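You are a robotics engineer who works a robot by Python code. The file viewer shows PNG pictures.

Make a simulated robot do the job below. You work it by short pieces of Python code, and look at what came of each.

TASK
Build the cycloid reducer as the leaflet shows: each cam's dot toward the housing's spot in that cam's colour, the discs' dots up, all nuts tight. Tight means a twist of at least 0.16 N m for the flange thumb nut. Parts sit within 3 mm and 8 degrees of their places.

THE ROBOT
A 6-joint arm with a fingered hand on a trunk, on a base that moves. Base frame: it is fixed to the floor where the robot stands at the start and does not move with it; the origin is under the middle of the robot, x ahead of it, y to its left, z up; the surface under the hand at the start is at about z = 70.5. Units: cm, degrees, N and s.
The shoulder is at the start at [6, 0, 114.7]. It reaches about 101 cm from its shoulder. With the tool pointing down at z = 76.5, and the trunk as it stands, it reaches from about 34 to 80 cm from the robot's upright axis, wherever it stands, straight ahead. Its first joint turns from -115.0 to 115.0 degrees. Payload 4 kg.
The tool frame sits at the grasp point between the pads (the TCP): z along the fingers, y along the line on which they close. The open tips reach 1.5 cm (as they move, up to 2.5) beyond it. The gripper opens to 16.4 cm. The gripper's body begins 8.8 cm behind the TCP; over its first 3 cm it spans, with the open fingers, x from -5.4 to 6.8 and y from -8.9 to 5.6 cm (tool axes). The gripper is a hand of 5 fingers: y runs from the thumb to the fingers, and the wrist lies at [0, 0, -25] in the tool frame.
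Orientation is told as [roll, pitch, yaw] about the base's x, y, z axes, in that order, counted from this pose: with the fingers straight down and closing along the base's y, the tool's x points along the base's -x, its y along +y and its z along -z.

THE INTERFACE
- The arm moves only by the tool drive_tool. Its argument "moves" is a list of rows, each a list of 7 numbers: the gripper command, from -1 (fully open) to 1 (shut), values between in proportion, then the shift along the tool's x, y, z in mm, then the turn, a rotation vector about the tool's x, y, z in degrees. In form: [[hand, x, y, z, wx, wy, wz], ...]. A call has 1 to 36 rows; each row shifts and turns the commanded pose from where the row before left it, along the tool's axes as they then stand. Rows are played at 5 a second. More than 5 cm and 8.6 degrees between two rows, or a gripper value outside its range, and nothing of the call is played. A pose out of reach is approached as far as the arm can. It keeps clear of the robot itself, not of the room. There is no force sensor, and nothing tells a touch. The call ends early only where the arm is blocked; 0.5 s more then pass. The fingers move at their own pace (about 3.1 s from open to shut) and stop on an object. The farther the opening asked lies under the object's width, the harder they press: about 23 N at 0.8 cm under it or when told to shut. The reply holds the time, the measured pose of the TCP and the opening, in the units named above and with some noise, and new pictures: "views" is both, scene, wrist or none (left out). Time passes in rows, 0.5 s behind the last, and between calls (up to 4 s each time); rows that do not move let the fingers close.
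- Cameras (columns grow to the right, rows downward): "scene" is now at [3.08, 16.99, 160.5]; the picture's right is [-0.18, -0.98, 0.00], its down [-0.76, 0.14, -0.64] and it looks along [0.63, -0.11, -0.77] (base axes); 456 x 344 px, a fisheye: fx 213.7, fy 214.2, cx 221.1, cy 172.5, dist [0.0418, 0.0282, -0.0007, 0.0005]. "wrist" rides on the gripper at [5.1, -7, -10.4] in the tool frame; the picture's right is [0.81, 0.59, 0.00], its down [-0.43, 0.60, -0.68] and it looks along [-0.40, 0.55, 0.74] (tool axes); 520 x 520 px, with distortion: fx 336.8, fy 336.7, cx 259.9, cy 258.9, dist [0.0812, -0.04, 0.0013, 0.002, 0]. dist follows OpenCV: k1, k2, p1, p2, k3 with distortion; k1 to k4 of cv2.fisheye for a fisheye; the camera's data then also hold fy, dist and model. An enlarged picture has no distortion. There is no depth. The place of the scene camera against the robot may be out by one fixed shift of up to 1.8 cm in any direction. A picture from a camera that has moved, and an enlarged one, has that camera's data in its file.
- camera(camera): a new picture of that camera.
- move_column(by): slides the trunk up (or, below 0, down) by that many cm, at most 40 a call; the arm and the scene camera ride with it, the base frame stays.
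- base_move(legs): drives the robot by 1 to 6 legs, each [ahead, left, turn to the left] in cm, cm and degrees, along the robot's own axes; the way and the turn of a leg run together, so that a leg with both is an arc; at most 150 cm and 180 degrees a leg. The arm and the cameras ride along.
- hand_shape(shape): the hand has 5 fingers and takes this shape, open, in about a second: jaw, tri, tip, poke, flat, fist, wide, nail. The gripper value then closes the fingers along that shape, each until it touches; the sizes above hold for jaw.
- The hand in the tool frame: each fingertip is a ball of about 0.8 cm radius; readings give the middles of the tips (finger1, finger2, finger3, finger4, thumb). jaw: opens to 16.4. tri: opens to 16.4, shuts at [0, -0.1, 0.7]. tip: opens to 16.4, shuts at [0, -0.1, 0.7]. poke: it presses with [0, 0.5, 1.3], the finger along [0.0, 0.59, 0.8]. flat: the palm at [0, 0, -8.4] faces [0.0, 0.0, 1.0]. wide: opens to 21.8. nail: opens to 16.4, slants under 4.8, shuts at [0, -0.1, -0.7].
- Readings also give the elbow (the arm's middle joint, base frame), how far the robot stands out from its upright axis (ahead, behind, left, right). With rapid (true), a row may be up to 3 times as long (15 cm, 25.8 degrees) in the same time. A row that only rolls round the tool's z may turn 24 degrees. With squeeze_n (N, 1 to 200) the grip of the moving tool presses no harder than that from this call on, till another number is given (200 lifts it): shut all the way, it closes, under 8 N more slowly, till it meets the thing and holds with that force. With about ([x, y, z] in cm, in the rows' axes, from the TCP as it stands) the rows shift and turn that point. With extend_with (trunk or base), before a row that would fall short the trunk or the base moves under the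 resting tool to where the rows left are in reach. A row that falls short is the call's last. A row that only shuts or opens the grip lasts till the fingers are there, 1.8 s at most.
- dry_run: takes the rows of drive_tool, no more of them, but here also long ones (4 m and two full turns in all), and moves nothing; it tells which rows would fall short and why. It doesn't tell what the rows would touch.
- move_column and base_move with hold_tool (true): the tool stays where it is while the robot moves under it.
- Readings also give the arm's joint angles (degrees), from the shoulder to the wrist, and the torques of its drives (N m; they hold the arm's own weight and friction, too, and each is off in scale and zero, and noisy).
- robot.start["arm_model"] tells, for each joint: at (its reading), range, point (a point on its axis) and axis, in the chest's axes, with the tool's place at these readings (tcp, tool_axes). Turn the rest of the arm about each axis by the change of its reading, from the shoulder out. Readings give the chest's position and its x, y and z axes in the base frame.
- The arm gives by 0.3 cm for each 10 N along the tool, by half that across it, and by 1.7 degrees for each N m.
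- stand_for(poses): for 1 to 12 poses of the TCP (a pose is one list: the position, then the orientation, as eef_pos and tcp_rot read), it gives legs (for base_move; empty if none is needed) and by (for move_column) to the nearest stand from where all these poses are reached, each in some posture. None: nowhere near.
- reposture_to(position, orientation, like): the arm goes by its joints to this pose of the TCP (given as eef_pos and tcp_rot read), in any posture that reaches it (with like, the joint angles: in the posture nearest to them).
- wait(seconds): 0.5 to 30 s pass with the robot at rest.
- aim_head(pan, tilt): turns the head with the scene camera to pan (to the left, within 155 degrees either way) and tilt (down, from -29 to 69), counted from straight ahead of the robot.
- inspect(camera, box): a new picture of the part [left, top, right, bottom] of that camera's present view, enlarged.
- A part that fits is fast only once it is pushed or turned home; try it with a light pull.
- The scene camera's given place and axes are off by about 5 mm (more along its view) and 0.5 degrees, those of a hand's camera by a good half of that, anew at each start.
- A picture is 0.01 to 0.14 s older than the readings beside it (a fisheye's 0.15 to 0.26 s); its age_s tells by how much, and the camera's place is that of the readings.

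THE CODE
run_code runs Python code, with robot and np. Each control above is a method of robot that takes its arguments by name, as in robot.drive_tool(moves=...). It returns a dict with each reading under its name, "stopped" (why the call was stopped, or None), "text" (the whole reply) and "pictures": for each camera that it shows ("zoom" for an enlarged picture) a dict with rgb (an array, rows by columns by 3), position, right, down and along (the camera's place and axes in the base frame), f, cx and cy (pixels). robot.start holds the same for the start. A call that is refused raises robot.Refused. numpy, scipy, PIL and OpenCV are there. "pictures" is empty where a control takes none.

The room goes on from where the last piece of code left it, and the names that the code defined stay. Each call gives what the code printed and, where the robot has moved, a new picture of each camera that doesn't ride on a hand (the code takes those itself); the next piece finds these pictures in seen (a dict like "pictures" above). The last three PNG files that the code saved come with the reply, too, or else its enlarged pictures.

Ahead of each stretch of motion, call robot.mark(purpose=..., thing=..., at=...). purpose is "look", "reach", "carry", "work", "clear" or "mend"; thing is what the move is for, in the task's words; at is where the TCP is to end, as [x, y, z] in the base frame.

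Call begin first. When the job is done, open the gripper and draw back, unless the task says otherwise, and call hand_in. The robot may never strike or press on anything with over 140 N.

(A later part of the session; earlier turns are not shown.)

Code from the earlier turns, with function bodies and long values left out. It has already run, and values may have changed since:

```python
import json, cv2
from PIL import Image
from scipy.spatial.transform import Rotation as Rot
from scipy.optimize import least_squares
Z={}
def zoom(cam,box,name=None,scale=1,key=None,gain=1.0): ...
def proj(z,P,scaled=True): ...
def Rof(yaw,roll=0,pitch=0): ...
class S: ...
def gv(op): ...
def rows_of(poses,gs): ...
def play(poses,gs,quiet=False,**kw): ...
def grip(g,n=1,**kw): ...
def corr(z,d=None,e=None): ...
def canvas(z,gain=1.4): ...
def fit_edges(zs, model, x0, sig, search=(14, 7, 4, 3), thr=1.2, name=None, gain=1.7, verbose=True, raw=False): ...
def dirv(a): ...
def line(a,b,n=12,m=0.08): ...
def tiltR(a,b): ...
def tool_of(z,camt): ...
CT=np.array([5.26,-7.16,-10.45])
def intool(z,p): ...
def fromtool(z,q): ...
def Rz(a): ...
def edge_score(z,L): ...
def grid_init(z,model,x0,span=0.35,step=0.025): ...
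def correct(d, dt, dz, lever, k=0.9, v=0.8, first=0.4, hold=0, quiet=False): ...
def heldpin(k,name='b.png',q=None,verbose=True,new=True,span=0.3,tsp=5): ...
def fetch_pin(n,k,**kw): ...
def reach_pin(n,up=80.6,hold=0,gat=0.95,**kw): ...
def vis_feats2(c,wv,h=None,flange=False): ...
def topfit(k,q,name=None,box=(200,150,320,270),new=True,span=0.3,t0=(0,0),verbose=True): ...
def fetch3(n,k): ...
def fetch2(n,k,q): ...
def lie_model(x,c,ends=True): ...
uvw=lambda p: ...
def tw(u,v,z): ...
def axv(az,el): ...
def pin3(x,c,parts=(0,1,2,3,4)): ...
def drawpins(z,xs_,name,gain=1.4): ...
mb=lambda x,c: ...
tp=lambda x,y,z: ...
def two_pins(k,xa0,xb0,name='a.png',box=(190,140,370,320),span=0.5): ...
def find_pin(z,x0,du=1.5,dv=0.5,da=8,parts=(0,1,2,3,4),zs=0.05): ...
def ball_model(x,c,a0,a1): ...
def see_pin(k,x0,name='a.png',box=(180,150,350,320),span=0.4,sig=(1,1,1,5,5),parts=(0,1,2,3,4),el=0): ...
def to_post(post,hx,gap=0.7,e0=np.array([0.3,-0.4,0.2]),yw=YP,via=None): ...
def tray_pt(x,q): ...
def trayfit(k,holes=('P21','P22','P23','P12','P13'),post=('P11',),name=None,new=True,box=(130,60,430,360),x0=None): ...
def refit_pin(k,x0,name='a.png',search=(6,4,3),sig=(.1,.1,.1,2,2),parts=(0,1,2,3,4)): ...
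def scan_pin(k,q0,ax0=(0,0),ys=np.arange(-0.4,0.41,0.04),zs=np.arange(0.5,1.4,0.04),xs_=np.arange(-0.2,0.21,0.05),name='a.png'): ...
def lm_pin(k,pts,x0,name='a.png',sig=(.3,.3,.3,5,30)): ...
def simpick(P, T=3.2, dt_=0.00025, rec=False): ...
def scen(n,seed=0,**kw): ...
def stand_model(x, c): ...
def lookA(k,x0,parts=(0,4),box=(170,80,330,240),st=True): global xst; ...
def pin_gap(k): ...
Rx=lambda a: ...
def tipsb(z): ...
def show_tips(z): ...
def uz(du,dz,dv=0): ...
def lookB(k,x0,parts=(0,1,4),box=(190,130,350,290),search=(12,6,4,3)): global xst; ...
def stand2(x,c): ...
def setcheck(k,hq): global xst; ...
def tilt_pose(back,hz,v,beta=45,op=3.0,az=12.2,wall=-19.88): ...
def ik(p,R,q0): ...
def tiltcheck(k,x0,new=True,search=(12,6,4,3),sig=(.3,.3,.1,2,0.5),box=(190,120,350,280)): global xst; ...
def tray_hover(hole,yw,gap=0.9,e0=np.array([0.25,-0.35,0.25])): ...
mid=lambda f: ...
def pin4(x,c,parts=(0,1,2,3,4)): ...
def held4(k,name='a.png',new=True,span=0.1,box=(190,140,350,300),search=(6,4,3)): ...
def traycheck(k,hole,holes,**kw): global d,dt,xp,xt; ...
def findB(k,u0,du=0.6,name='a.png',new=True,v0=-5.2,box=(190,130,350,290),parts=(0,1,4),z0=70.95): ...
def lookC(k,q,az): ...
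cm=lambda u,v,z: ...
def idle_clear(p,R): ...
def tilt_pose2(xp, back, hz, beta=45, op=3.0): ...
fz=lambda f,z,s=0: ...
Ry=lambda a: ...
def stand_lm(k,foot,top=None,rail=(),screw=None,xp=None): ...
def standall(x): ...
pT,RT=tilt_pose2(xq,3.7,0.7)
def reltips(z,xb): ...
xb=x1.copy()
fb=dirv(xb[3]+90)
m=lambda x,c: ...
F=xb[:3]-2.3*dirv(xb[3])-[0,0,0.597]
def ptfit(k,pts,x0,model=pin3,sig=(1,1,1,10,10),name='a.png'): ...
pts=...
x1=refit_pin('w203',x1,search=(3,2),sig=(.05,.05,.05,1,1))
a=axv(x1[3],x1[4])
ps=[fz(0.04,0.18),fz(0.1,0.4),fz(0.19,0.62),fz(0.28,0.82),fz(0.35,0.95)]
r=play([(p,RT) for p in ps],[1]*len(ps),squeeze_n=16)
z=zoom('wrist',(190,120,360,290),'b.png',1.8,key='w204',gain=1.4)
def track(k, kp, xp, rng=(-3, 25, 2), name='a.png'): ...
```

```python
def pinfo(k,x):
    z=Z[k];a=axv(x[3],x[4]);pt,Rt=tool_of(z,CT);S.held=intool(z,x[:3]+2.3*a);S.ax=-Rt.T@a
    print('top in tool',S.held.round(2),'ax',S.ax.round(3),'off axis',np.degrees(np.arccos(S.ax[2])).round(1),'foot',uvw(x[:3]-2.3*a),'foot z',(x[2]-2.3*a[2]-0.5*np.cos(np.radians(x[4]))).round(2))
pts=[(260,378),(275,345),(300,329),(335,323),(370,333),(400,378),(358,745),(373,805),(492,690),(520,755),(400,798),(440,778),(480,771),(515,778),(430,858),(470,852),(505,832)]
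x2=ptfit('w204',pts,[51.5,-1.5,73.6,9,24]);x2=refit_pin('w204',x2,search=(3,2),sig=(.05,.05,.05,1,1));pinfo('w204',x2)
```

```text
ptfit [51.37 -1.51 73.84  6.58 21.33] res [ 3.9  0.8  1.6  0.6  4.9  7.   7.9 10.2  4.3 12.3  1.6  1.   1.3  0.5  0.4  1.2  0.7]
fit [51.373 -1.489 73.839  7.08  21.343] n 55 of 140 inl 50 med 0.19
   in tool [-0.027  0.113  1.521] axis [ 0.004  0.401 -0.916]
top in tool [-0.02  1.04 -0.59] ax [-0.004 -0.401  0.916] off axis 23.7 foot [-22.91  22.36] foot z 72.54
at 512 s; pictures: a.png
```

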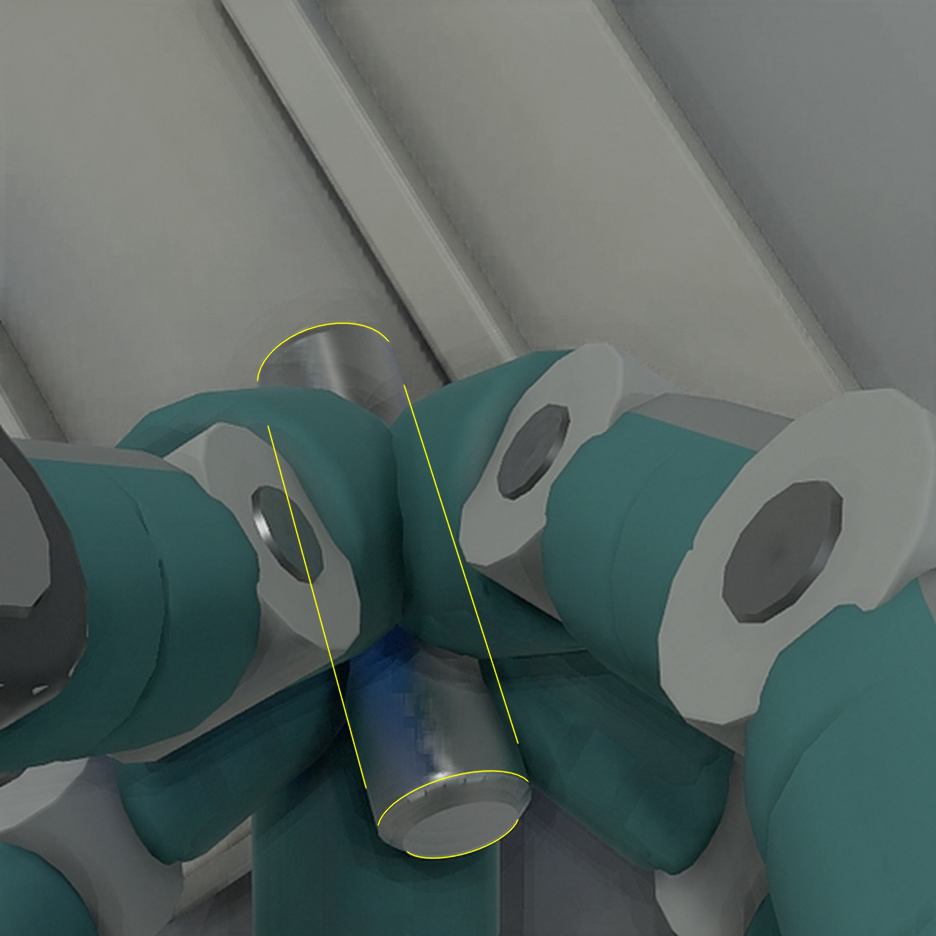

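```python
foot_t=S.held+4.6*S.ax
pt,Rt=tool_of(Z['w204'],CT)
F0=S.p+S.R@foot_t
eo=fromtool(Z['w204'],foot_t)-F0;print('cam-cmd offset',eo.round(2))
F1=tw(-23.0,21.1,72.0+0.55)-[0.2,-0.3,0.25]
a0=S.R@S.ax;el0=np.degrees(np.arcsin(-a0[2]));axis=np.cross(a0,[0,0,-1]);axis/=np.linalg.norm(axis);tot=90-el0
N=22;poses=[]
for i in range(1,N+1):
    s=i/N;s=0.5*s+0.5*(1-np.cos(np.pi*s))/2
    sy=min(1,s/0.8);sy=0.6*sy+0.4*(1-np.cos(np.pi*sy))/2
    Rn=Rz(-95*sy)@Rot.from_rotvec(axis*np.radians(tot*s)).as_matrix()@S.R
    Fp=F0+(F1-F0)*s+[0,0,0.25*np.sin(np.pi*s)]
    poses.append((Fp-Rn@foot_t,Rn))
rows=rows_of(poses,[1]*N);print(np.linalg.norm(np.array(rows)[:,4:],axis=1).round(1),np.linalg.norm(np.array(rows)[:,1:4],axis=1).round(1))
print(F0,F1,poses[-1][0],poses[-1][1]@S.ax)
print(robot.dry_run(moves=rows)['text'])
```

```text
cam-cmd offset [ 0.31 -0.42  0.14]
[2.6 3.3 4.1 4.9 5.8 6.8 7.7 8.4 9.  9.3 9.2 8.9 8.3 7.5 6.6 5.6 3.7 3.  2.7 2.4 2.1 1.7] [1.8 2.2 2.7 3.1 3.5 3.8 4.  4.1 3.9 3.6 3.2 2.7 2.3 1.9 1.7 1.6 1.5 1.5 1.4 1.2 1.1 0.9]
[48.938 -1.337 72.859] [49.226 -2.708 72.3  ] [49.227 -1.994 75.948] [ 0. -0. -1.]
every row is in reach
fingertips at the last pose, as now bent (base frame): [[50.4, -2.3, 75.4], [50.4, -3.5, 76.0], [48.5, -3.6, 76.0], [48.5, -2.3, 75.3], [49.5, -1.7, 75.2]]
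at 512 s; pictures: scene
```

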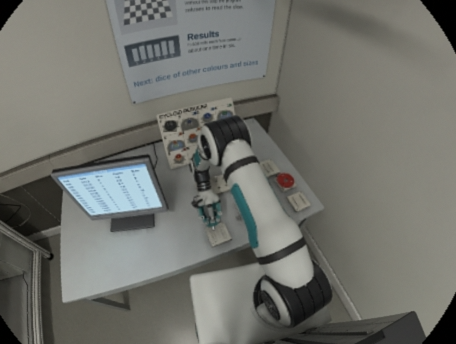

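```python
N=27;poses=[]
for i in range(1,N+1):
    s=i/N;s=0.5*s+0.5*(1-np.cos(np.pi*s))/2
    sy=min(1,s/0.8);sy=0.6*sy+0.4*(1-np.cos(np.pi*sy))/2
    Rn=Rz(-95*sy)@Rot.from_rotvec(axis*np.radians(tot*s)).as_matrix()@S.R
    Fp=F0+(F1-F0)*s+[0,0,0.25*np.sin(np.pi*s)]
    poses.append((Fp-Rn@foot_t,Rn))
robot.mark(purpose='mend',thing='dropped ring pin',at=[round(float(v),1) for v in poses[-1][0]])
r=play(poses,[1]*N)
print(r['fingertips'])
z=zoom('wrist',(190,120,360,290),'b.png',1.8,key='w205',gain=1.4)
x3,ft=held4('w205',new=False,search=(5,4,3));print('foot',uvw(ft),ft.round(2))
```

```text
t 517.7 pos [49.59, -2.37, 76.01] rot [23.6, 0.6, -178.3] open 0.94 err [ 0.36 -0.38  0.06] [ 0.1 -0.4  0. ] stopped None
   j [-30.7, 43.8, 0.0, 122.5, -41.4, 32.2, 158.5] tq [-1.12, -18.25, 0.17, -4.01, -0.12, 0.46, -0.1]
[[0.91, -0.27, 0.58], [1.03, 1.01, 0.45], [-0.89, 1.21, 0.52], [-1.06, -0.32, 0.58], [-0.04, -0.94, 0.62]]
fit [49.754 -3.08  74.67   1.136  0.66 ] n 45 of 140 inl 25 med 0.87
top in tool [-0.035  1.064 -0.525] ax [-0.019 -0.416  0.909] tilt [1.14 0.66]
foot [-22.71  21.01] [49.73 -3.03 72.37]
at 518 s; pictures: scene, b.png, a.png
```

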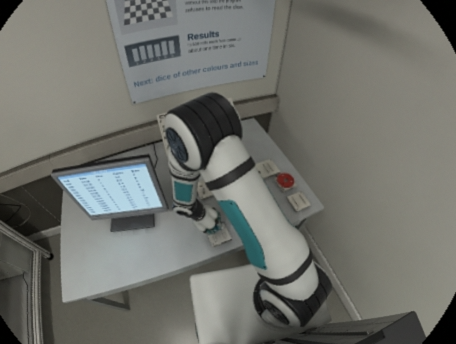

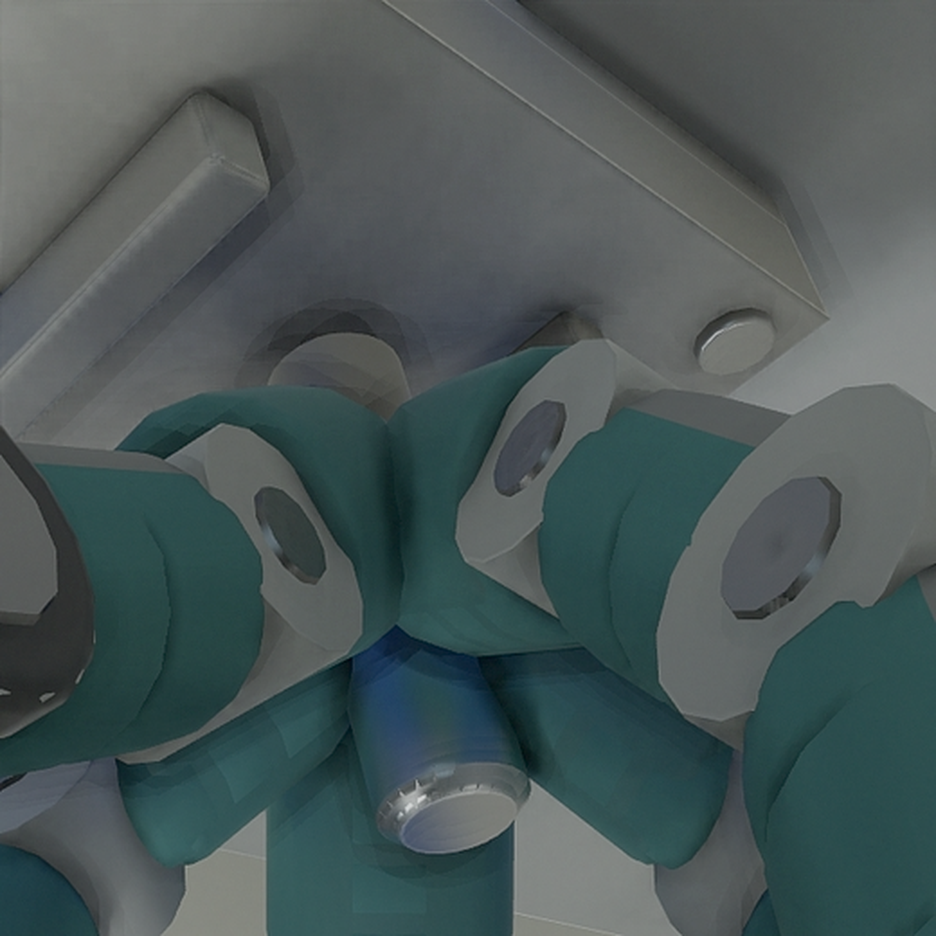

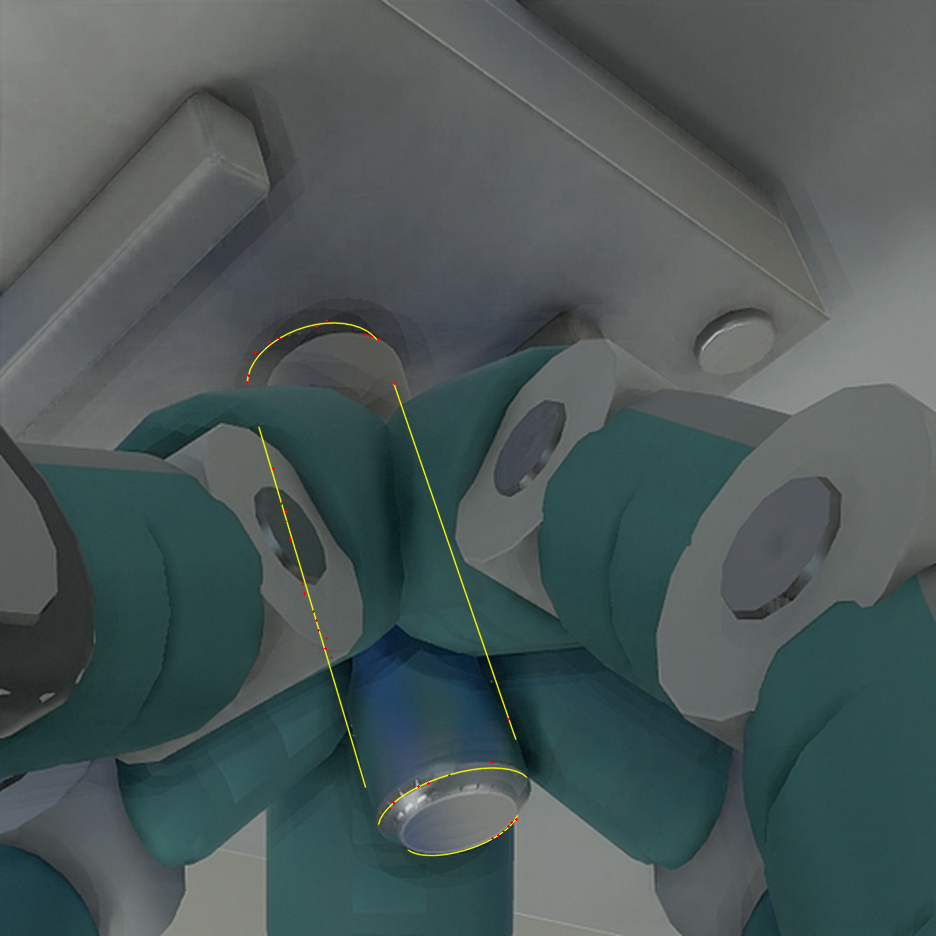

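```python
pts=[(269,380),(283,358),(305,341),(335,333),(365,334),(390,346),(407,390),(360,750),(372,800),(495,690),(520,755),(398,790),(440,770),(480,763),(515,770),(430,853),(470,849),(505,830)]
x3=ptfit('w205',pts,x3,model=pin4,sig=(1,1,1,10,10))
z=Z['w205'];x3=fit_edges(z,pin4,x3,[.03,.03,.03,1,1],search=(3,2),thr=0.4,name='a.png',gain=1.4)
a=tiltR(x3[3],x3[4])@[0,0,1.];pt,Rt=tool_of(z,CT);S.held=intool(z,x3[:3]+2.3*a);S.ax=-Rt.T@a;ft=x3[:3]-2.3*a
print(S.held.round(2),S.ax.round(3),'foot',uvw(ft),ft.round(2))
def stand3(x,c):
    o=tw(x[0],x[1],x[2]);a=dirv(x[3]);b=dirv(x[3]+90);P=lambda u,v,h:o+u*a+v*b+[0,0,h]
    return [line(P(-0.03,-8.6,-0.03),P(-0.03,-3.2,-0.03),40),line(P(0,-8.83,-0.1),P(0,-8.83,-1.5),16),line(P(-0.1,-8.8,-0.03),P(-1.0,-8.8,-0.03),10),line(P(-1.5,-2.57,0.47),P(-3.5,-2.57,0.47),20),line(P(-1.5,-2.11,0.47),P(-3.5,-2.11,0.47),20),line(P(-1.4,-2.15,0.47),P(-1.4,-2.53,0.47),8)]
xs=grid_init(z,stand3,np.array([-19.95,25.6,72.0,12.2]),0.3,0.03)
xs=fit_edges(z,stand3,xs,[.3,.3,.3,1],search=(6,4,3),thr=0.5,name='b.png')
```

```text
ptfit [49.76 -3.22 74.64 -2.34  0.23] res [ 1.5  1.1  0.6  0.3  0.3  0.   4.7  3.4 10.4  5.5 14.2  0.7  0.6  0.3  1.4  0.   1.9  1.5]
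fit [49.763 -3.215 74.644 -2.562  0.387] n 48 of 140 inl 37 med 0.19
[-0.04  1.04 -0.5 ] [-0.016 -0.357  0.934] foot [-22.75  20.73] [49.75 -3.32 72.35]
fit [-20.037  25.65   71.7    12.067] n 96 of 114 inl 90 med 0.13
at 518 s; pictures: a.png, b.png
```

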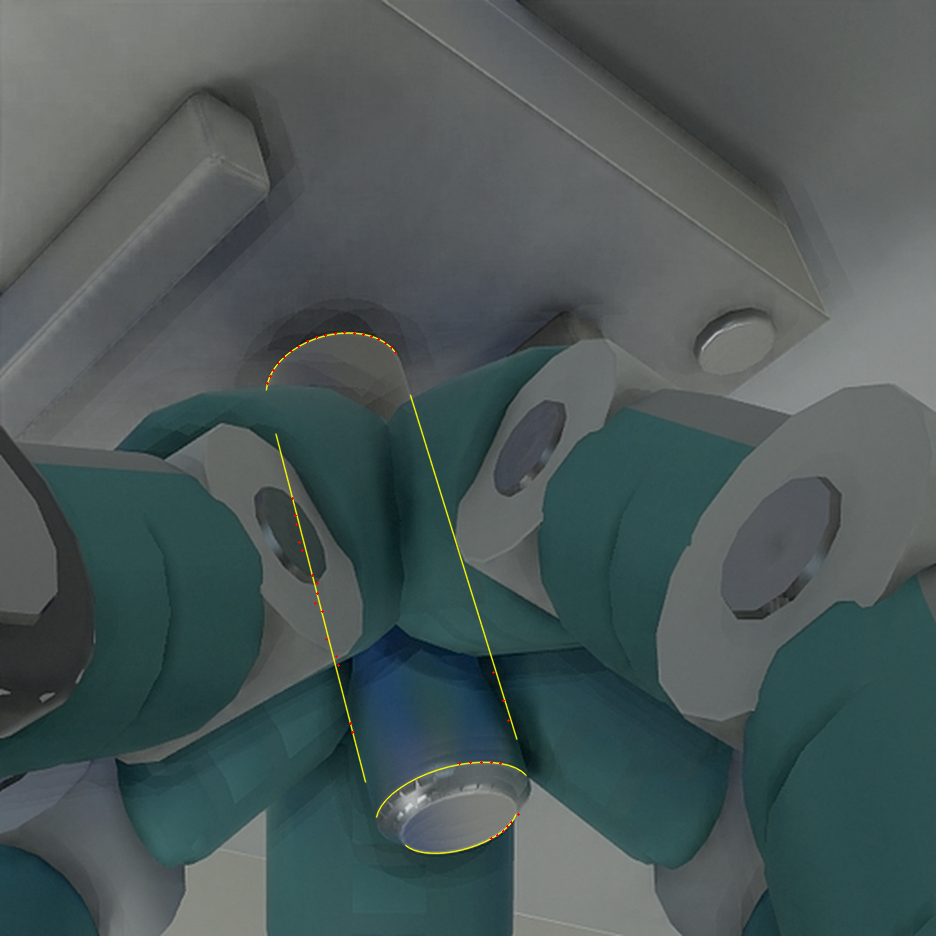

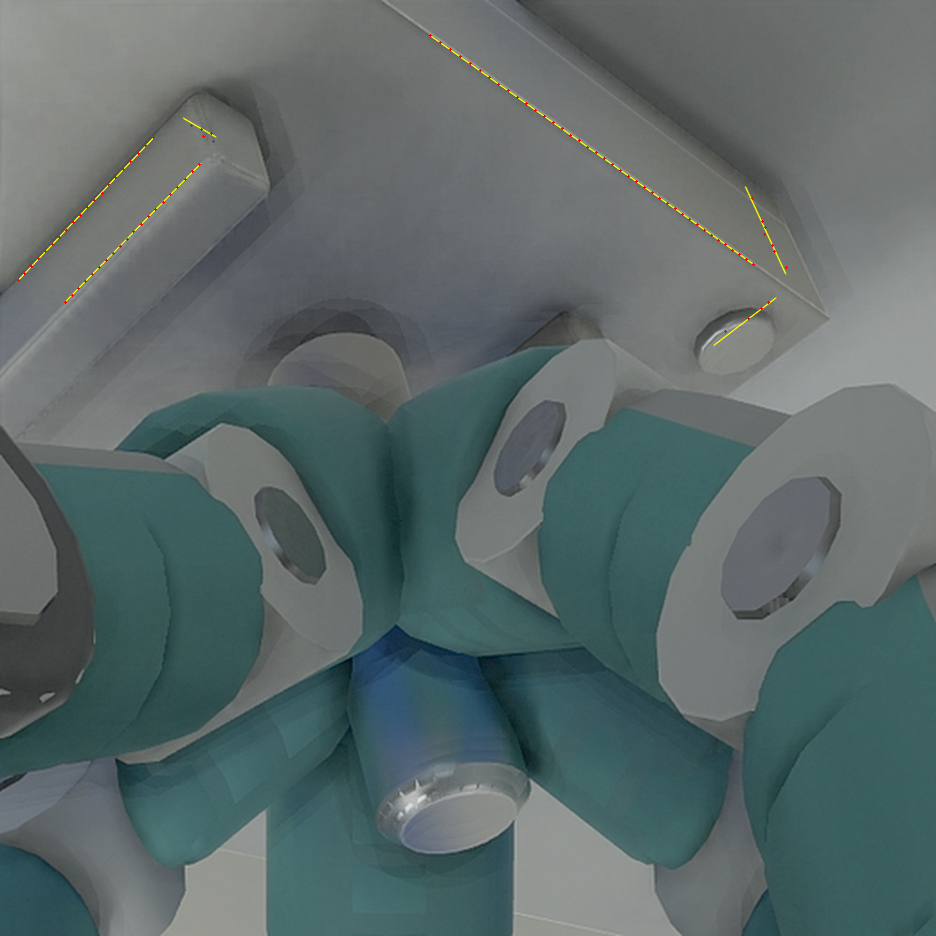

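```python
c=corr(z)
Lm=[((0,-8.83,0),(829,318)),((0,-8.83,-1.6),(778,198)),((-1.37,-2.08,0.5),(212,158)),((-1.37,-2.6,0.5),(270,188)),((-1.37,-2.08,0),(199,91)),((-1.37,-2.6,0),(254,118)),((-1.37,-6.5,0),(567,310))]
def f(x):
    o=tw(x[0],x[1],x[2]);a=dirv(x[3]);b=dirv(x[3]+90)
    return np.r_[np.concatenate([proj(c,o+p[0]*a+p[1]*b+[0,0,p[2]])[0]-q for p,q in Lm]),(x[3]-12.2)*3]
so=least_squares(f,[-19.9,25.6,72,12.2]);print(so.x.round(2),so.fun.round(1))
print('gap',ft[2]-so.x[2])
```

```text
[-19.88  25.54  72.15  12.27] [  1.7  -1.2  -4.2  -2.4   1.7 -10.9  -3.4 -10.9   1.1   7.7  -1.5  11.5   4.6   7.    0.2]
gap 0.19668509635901898
at 518 s; pictures: none, as the robot has not moved
```

```python
robot.mark(purpose='mend',thing='dropped ring pin',at=[round(float(v),1) for v in S.p+[0,0,-0.4]])
foot_t=S.held+4.6*S.ax
r=correct(np.zeros(2),np.array([-2.3,0.3]),-0.42,foot_t,v=0.3,first=0.4)
z=zoom('wrist',(190,120,360,290),None,1.8,key='w206',gain=1.4)
x3,ft=held4('w206',new=False,search=(4,3,2));print('foot',uvw(ft),ft.round(2),r['fingertips'])
```

```text
t 518.6 pos [49.48, -2.5, 75.71] rot [21.6, 0.9, -178.2] open 0.94 err [ 0.27 -0.36  0.15] [-0.2 -0.3  0.1] stopped None
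   j [-29.7, 43.4, 0.0, 123.6, -42.1, 29.5, 158.5] tq [-1.01, -18.64, 0.26, -3.66, -0.14, 0.5, -0.11]
fit [49.682 -3.517 74.347 -0.761 -0.246] n 50 of 140 inl 45 med 0.2
top in tool [-0.049  1.022 -0.51 ] ax [-0.009 -0.355  0.935] tilt [-0.76 -0.25]
foot [-22.85  20.52] [49.69 -3.55 72.05] [[0.91, -0.27, 0.58], [0.88, 1.0, 0.46], [-0.89, 1.21, 0.52], [-1.06, -0.32, 0.58], [-0.04, -0.94, 0.62]]
at 519 s; pictures: scene, a.png
```

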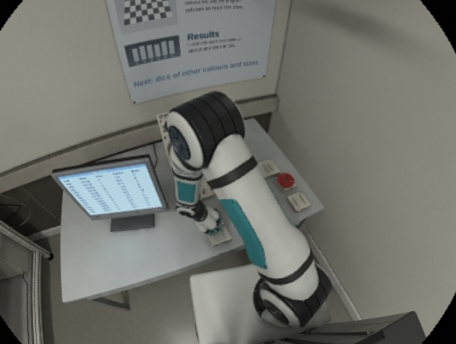

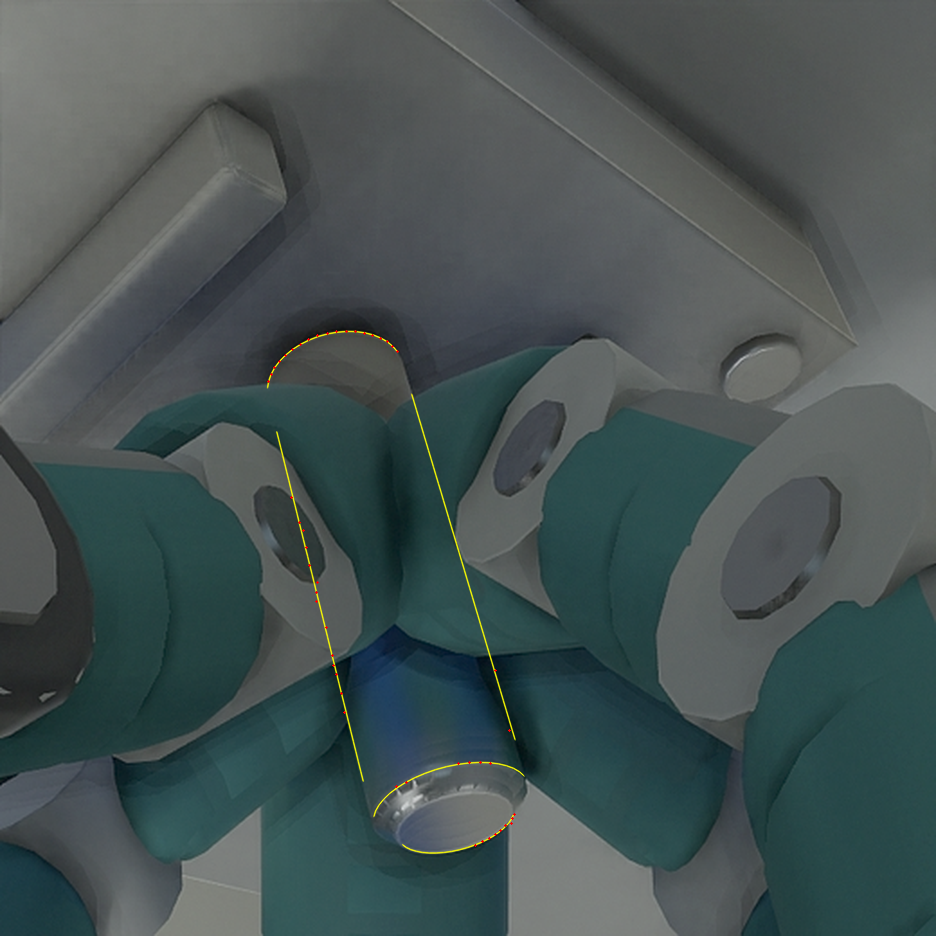

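```python
P0_=S.p.copy();yh=S.R@[0,1,0];yh[2]=0;yh/=np.linalg.norm(yh)
ps=[P0_+[0,0,-0.1],P0_+[0,0,-0.13],P0_+[0,0,-0.13],P0_+[0,0,-0.12]+0.05*yh,P0_+[0,0,-0.1]+0.15*yh]
r=play([(p,S.R.copy()) for p in ps[:2]],[1,1],quiet=True)
r=play([(p,S.R.copy()) for p in ps[2:]],[gv(1.8),gv(2.4),gv(2.4)],squeeze_n=200)
z=zoom('wrist',(190,120,360,290),None,1.8,key='w207',gain=1.4)
x4=grid_init(z,pin4,np.r_[x3[:3],0,0],0.3,0.03);x4=fit_edges(z,pin4,x4,[.1,.1,.1,2,2],search=(6,4,3),thr=0.5,name='a.png',gain=1.4)
print(intool(z,x4[:3]+[0,0,2.3]),r['fingertips'])
```

```text
t 521.4 pos [49.49, -2.59, 75.74] rot [21.5, 0.9, -178.2] open 2.45 err [ 0.28 -0.3   0.28] [-0.1 -0.3  0.1] stopped None
   j [-29.7, 43.4, 0.0, 123.7, -42.2, 29.5, 158.7] tq [-1.08, -17.98, 0.41, -3.82, -0.03, 0.51, -0.1]
fit [49.589 -3.488 74.268 -0.158 -0.009] n 85 of 140 inl 80 med 0.15
[ 0.015  1.047 -0.479] [[1.85, -0.56, 0.67], [1.2, 1.63, 0.64], [-1.23, 1.58, 0.61], [-1.88, -0.56, 0.73], [0.0, -1.97, 0.63]]
at 521 s; pictures: scene, a.png
```

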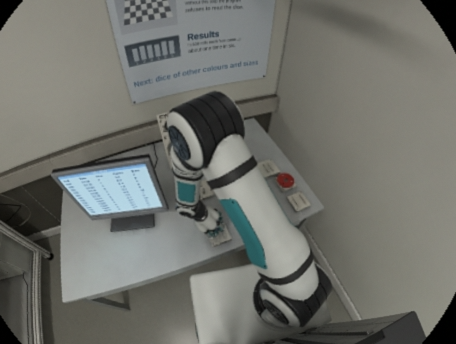

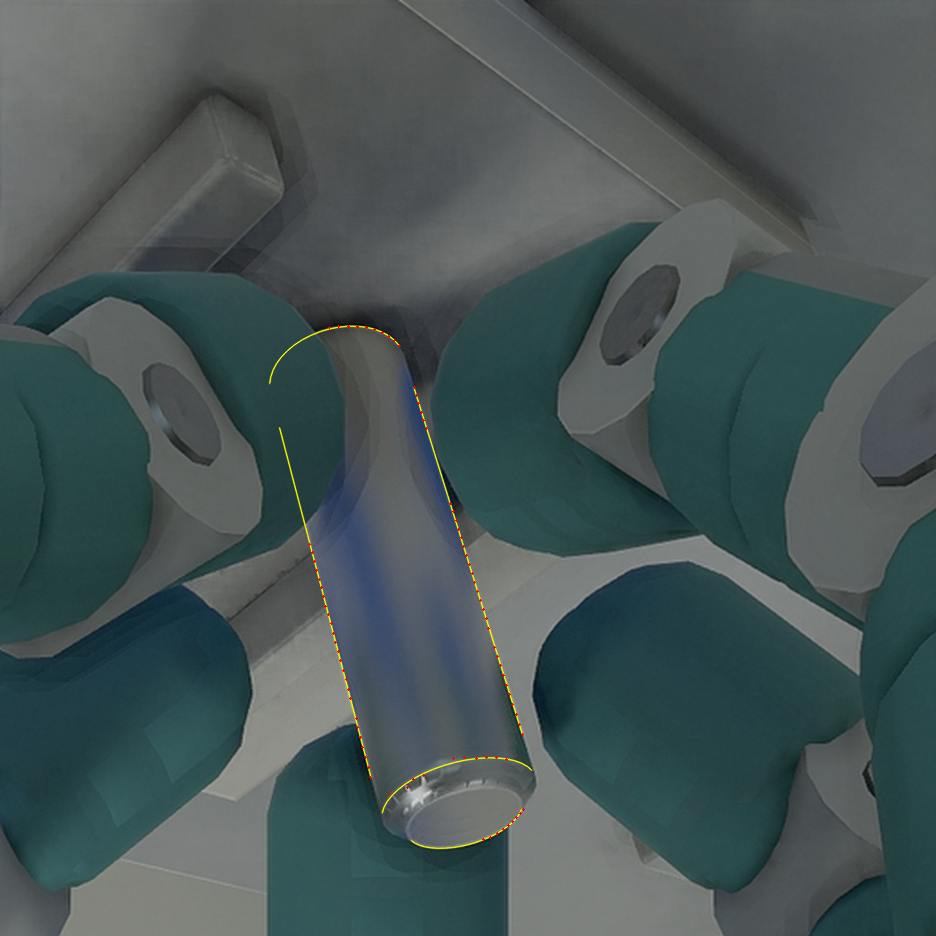

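```python
z=Z['w207'];pt,Rt=tool_of(z,CT);top=x4[:3]+[0,0,2.3]
rc=np.array([0.04,0.12,0.8]);eo=fromtool(z,rc)-(S.p+S.R@rc);print(eo)
Rf=Rof(-183);c0=S.p+S.R@rc;c1=top+[0,0,-0.95]-eo
rv=Rot.from_matrix(Rf@S.R.T).as_rotvec();N=9;poses=[]
for i in range(1,N+1):
    s=(1-np.cos(np.pi*i/N))/2;s=0.5*s+0.5*i/N;sp=min(1,i/3)
    Rn=Rot.from_rotvec(rv*s).as_matrix()@S.R;cc=c0+(c1-c0)*np.array([sp,sp,s]);poses.append((cc-Rn@rc,Rn))
robot.mark(purpose='mend',thing='dropped ring pin',at=[round(float(v),1) for v in poses[-1][0]])
r=play(poses,[gv(2.8)]*N)
z=zoom('wrist',(190,120,360,290),None,1.8,key='w208',gain=1.4)
x5=grid_init(z,pin4,np.r_[x4[:3],0,0],0.4,0.03);x5=fit_edges(z,pin4,x5,[.1,.1,.1,2,2],search=(6,4,3),thr=0.5,name='a.png',gain=1.4)
q=intool(z,x5[:3]+[0,0,2.3]);print(q,r['fingertips'])
```

```text
[ 0.355 -0.399  0.275]
t 523.7 pos [49.51, -3.41, 76.33] rot [0.0, 0.3, 177.0] open 2.9 err [ 0.31 -0.44  0.19] [-0.  -0.3 -0. ] stopped None
   j [-15.6, 37.5, 0.0, 131.1, -0.5, 11.0, 109.7] tq [-1.29, -17.14, 0.33, -3.97, -0.06, -0.11, -0.06]
fit [49.599 -3.353 74.331 -0.23   0.081] n 97 of 140 inl 91 med 0.12
[ 0.029 -0.129 -0.257] [[2.02, -0.69, 0.73], [1.27, 1.73, 0.61], [-1.32, 1.74, 0.61], [-2.1, -0.71, 0.71], [0.02, -2.17, 0.65]]
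at 524 s; pictures: scene, a.png
```

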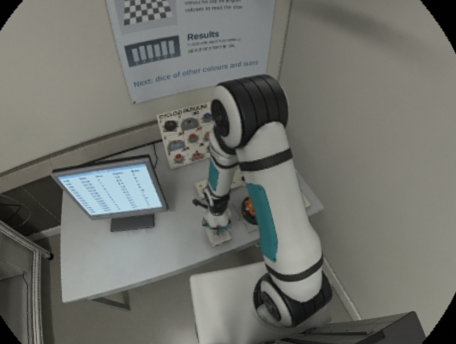

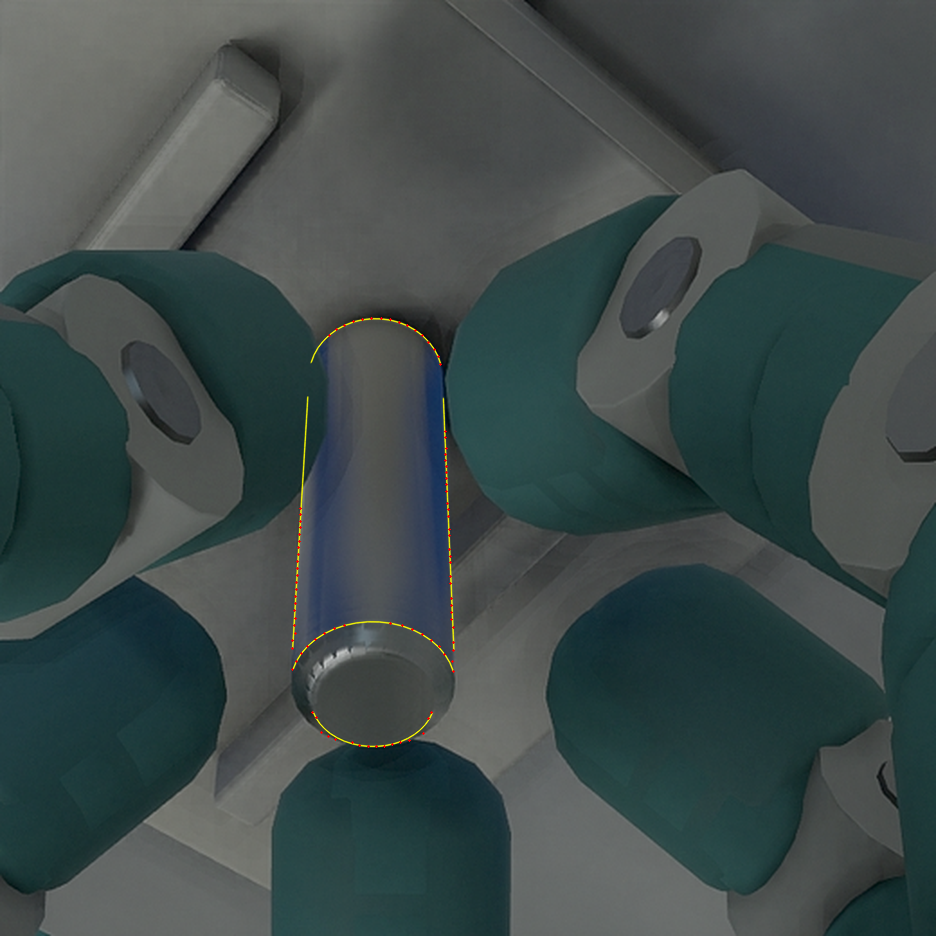

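```python
mv=S.R@(q-np.array([0.05,0.11,-0.15]))
P0_=S.p.copy()
r=play([(P0_+mv*0.7,S.R.copy()),(P0_+mv*1.1,S.R.copy())],[gv(2.4),gv(2.0)],quiet=True)
r=grip(1.0,n=4,squeeze_n=20);print(r['fingertips'])
S.held=np.array([0.05,0.1,-0.13]);S.ax=np.array([0,0,1.])
t=topfit('w209',[0.05,0.1,-0.12],name='a.png',span=0.3);print('top',t)
x=heldpin('w209s')
```

```text
t 525.4 pos [49.48, -2.97, 76.42] rot [0.1, 0.3, 177.1] open 2.28 err [ 0.29 -0.27  0.16] [-0.1 -0.3  0.1] stopped None
   j [-16.2, 37.3, 0.0, 130.9, -0.6, 11.4, 110.3] tq [-1.26, -16.69, 0.2, -4.1, 0.04, -0.06, -0.09]
[[1.04, -0.33, 0.12], [0.63, 0.83, 0.15], [-0.73, 0.91, 0.16], [-1.04, -0.4, 0.19], [-0.07, -1.05, 0.21]]
fit [49.557 -3.093 76.607 -0.001 -0.007] n 54 of 80 inl 33 med 0.58
top [-0.026  0.065 -0.153]
fit [49.557 -3.088 76.602 -2.957  0.112] n 88 of 120 inl 74 med 0.17
held [-0.025  0.06  -0.149] [-0.001  0.051  0.999] at pads [-0.026  0.098] pads [-0.03 -0.01  0.17]
at 525 s; pictures: scene, a.png, b.png
```

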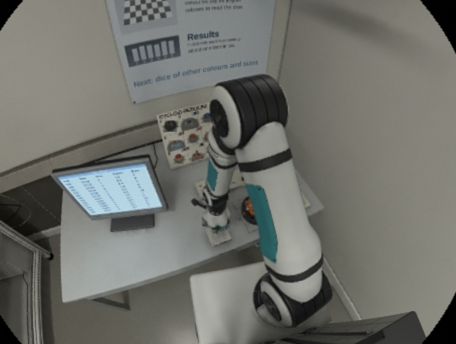

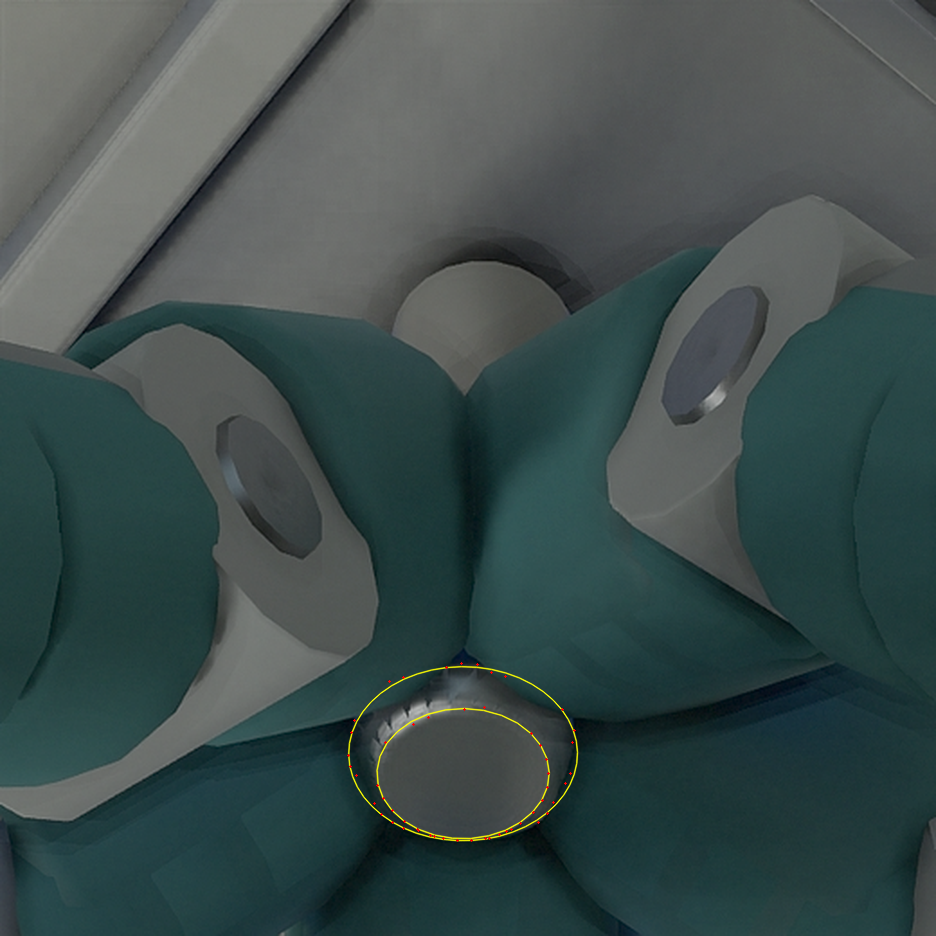

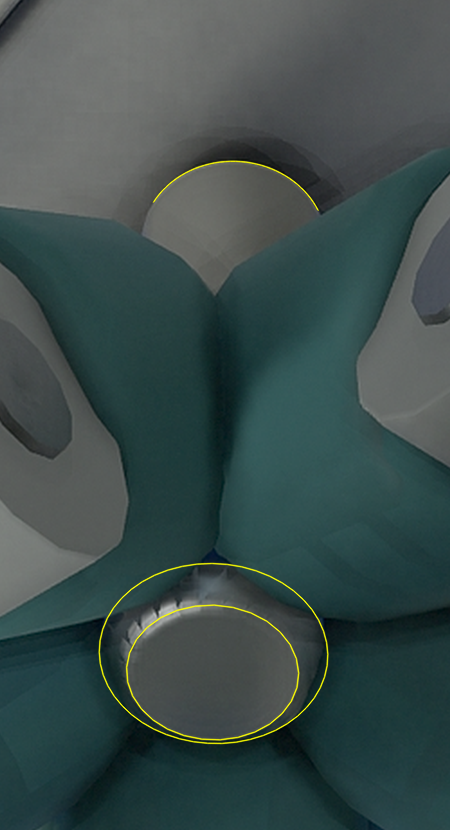

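```python
ks=[k for k in Z if k.endswith('b') and k[0]=='w'];print(ks)
print(S.last['opening'],S.last['joint torques'])
ims=[canvas(corr(Z[k]),1.5) for k in ks[-3:]]+[canvas(corr(Z['w209']),1.5)]
ims=[cv2.resize(i,(600,600)) for i in ims]
Image.fromarray(np.concatenate([np.concatenate(ims[:2],1),np.concatenate(ims[2:],1)],0)).save('a.png')
ks2=[k for k in Z if k.endswith('c_s') and k[0]=='w'];print(ks2)
```

```text
['w82b', 'w94b', 'w97b', 'w99b', 'w102b', 'w104b', 'w106b', 'w108b']
2.28 [-1.26, -16.69, 0.2, -4.1, 0.04, -0.06, -0.09]
['w94c_s', 'w96c_s', 'w97c_s', 'w98c_s', 'w99c_s', 'w101c_s', 'w102c_s', 'w103c_s', 'w104c_s', 'w105c_s', 'w106c_s', 'w107c_s']
at 525 s; pictures: a.png
```

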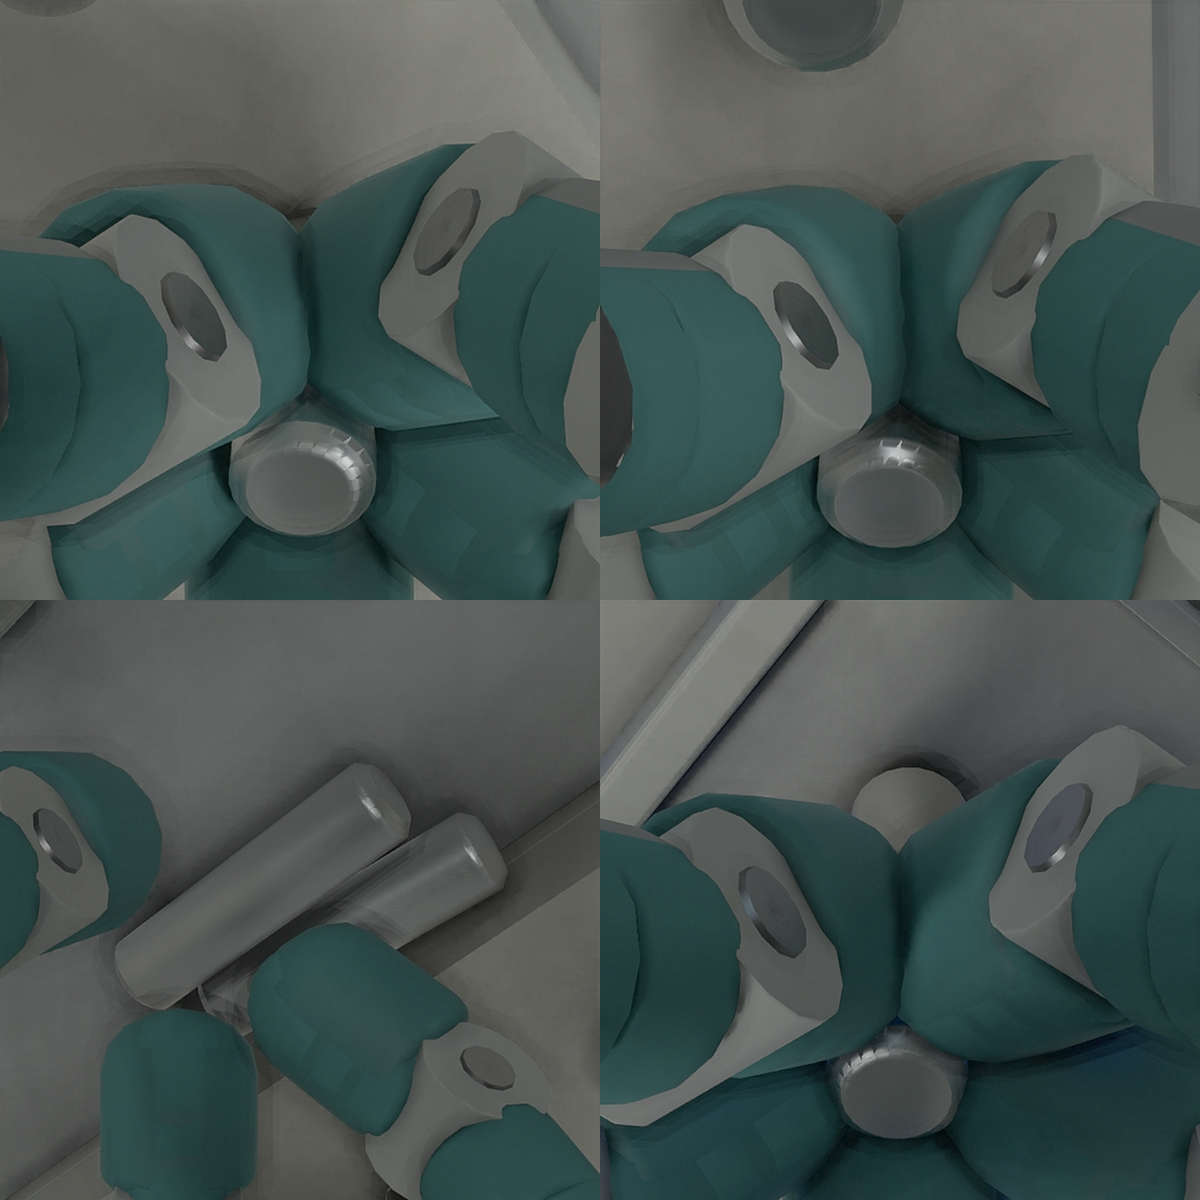

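```python
robot.mark(purpose='mend',thing='dropped ring pin',at=[round(float(v),1) for v in S.p])
r=grip(gv(2.7),n=2,squeeze_n=200);print(r['fingertips'])
z=zoom('wrist',(190,120,360,290),None,1.8,key='w210',gain=1.4)
x5=grid_init(z,pin4,np.r_[x5[:3],0,0],0.4,0.03);x5=fit_edges(z,pin4,x5,[.1,.1,.1,2,2],search=(6,4,3),thr=0.5,name='a.png',gain=1.4)
q=intool(z,x5[:3]+[0,0,2.3]);print(q)
```

```text
t 526.4 pos [49.48, -2.97, 76.42] rot [0.1, 0.3, 177.1] open 2.64 err [ 0.29 -0.27  0.16] [-0.1 -0.3  0.1] stopped None
   j [-16.2, 37.3, 0.0, 130.9, -0.6, 11.4, 110.3] tq [-1.19, -16.7, 0.16, -4.01, 0.01, -0.01, -0.08]
[[1.24, -0.45, 0.38], [0.81, 1.14, 0.2], [-0.87, 1.07, 0.1], [-1.3, -0.46, 0.29], [0.01, -1.47, 0.25]]
fit [49.574 -3.148 74.299 -2.456  0.405] n 39 of 140 inl 31 med 0.34
[-0.006  0.119 -0.146]
at 526 s; pictures: scene, a.png
```

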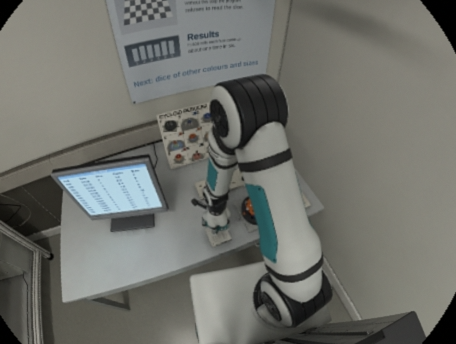

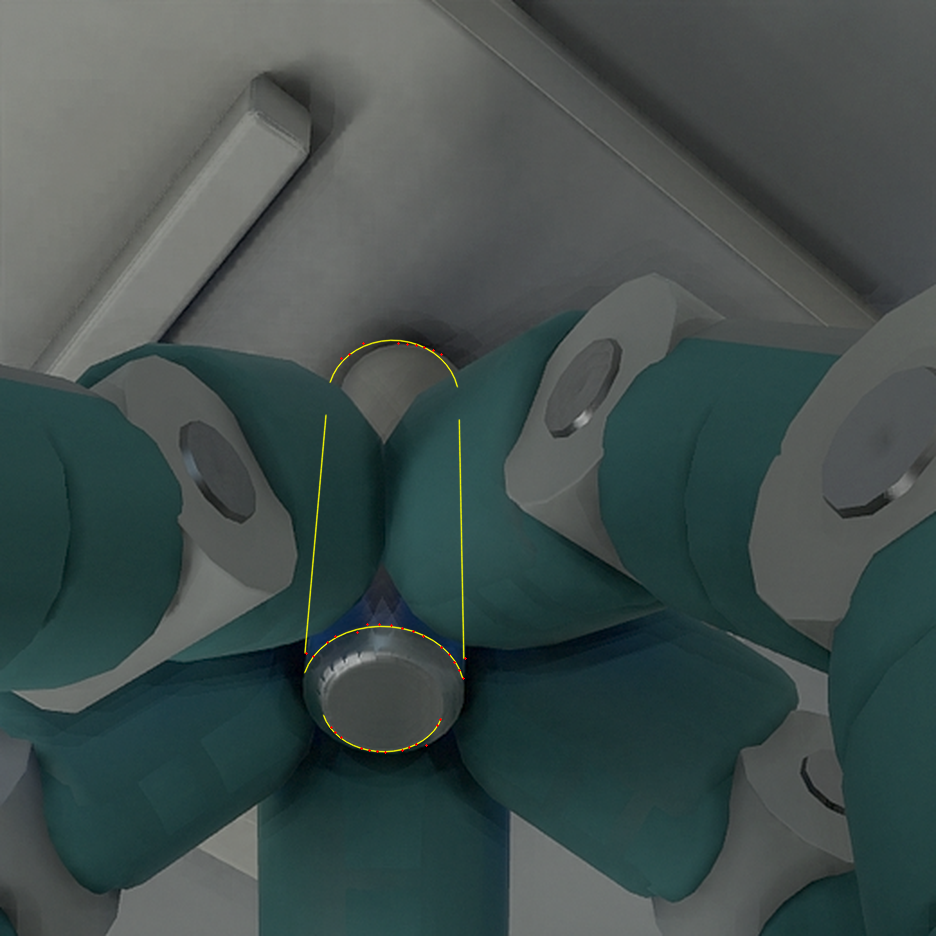

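```python
r=grip(gv(4.2),n=3);print(r['fingertips'])
z=zoom('wrist',(190,120,360,290),None,1.8,key='w211',gain=1.4)
x5=grid_init(z,pin4,np.r_[x5[:3],0,0],0.4,0.03);x5=fit_edges(z,pin4,x5,[.1,.1,.1,2,2],search=(6,4,3),thr=0.5,name='a.png',gain=1.4)
q=intool(z,x5[:3]+[0,0,2.3]);print(q)
```

```text
t 527.6 pos [49.48, -2.97, 76.43] rot [0.1, 0.3, 177.1] open 4.23 err [ 0.29 -0.27  0.17] [-0.1 -0.3  0.1] stopped None
   j [-16.2, 37.3, 0.0, 130.9, -0.6, 11.4, 110.3] tq [-1.13, -16.47, 0.01, -4.02, 0.03, 0.01, -0.12]
[[2.73, -0.8, 0.58], [1.75, 2.25, 0.6], [-1.71, 2.35, 0.64], [-2.73, -0.85, 0.69], [0.0, -2.94, 0.57]]
fit [49.609 -3.333 74.267 -0.391  0.124] n 127 of 140 inl 117 med 0.16
[ 0.04   0.303 -0.093]
at 528 s; pictures: scene, a.png
```

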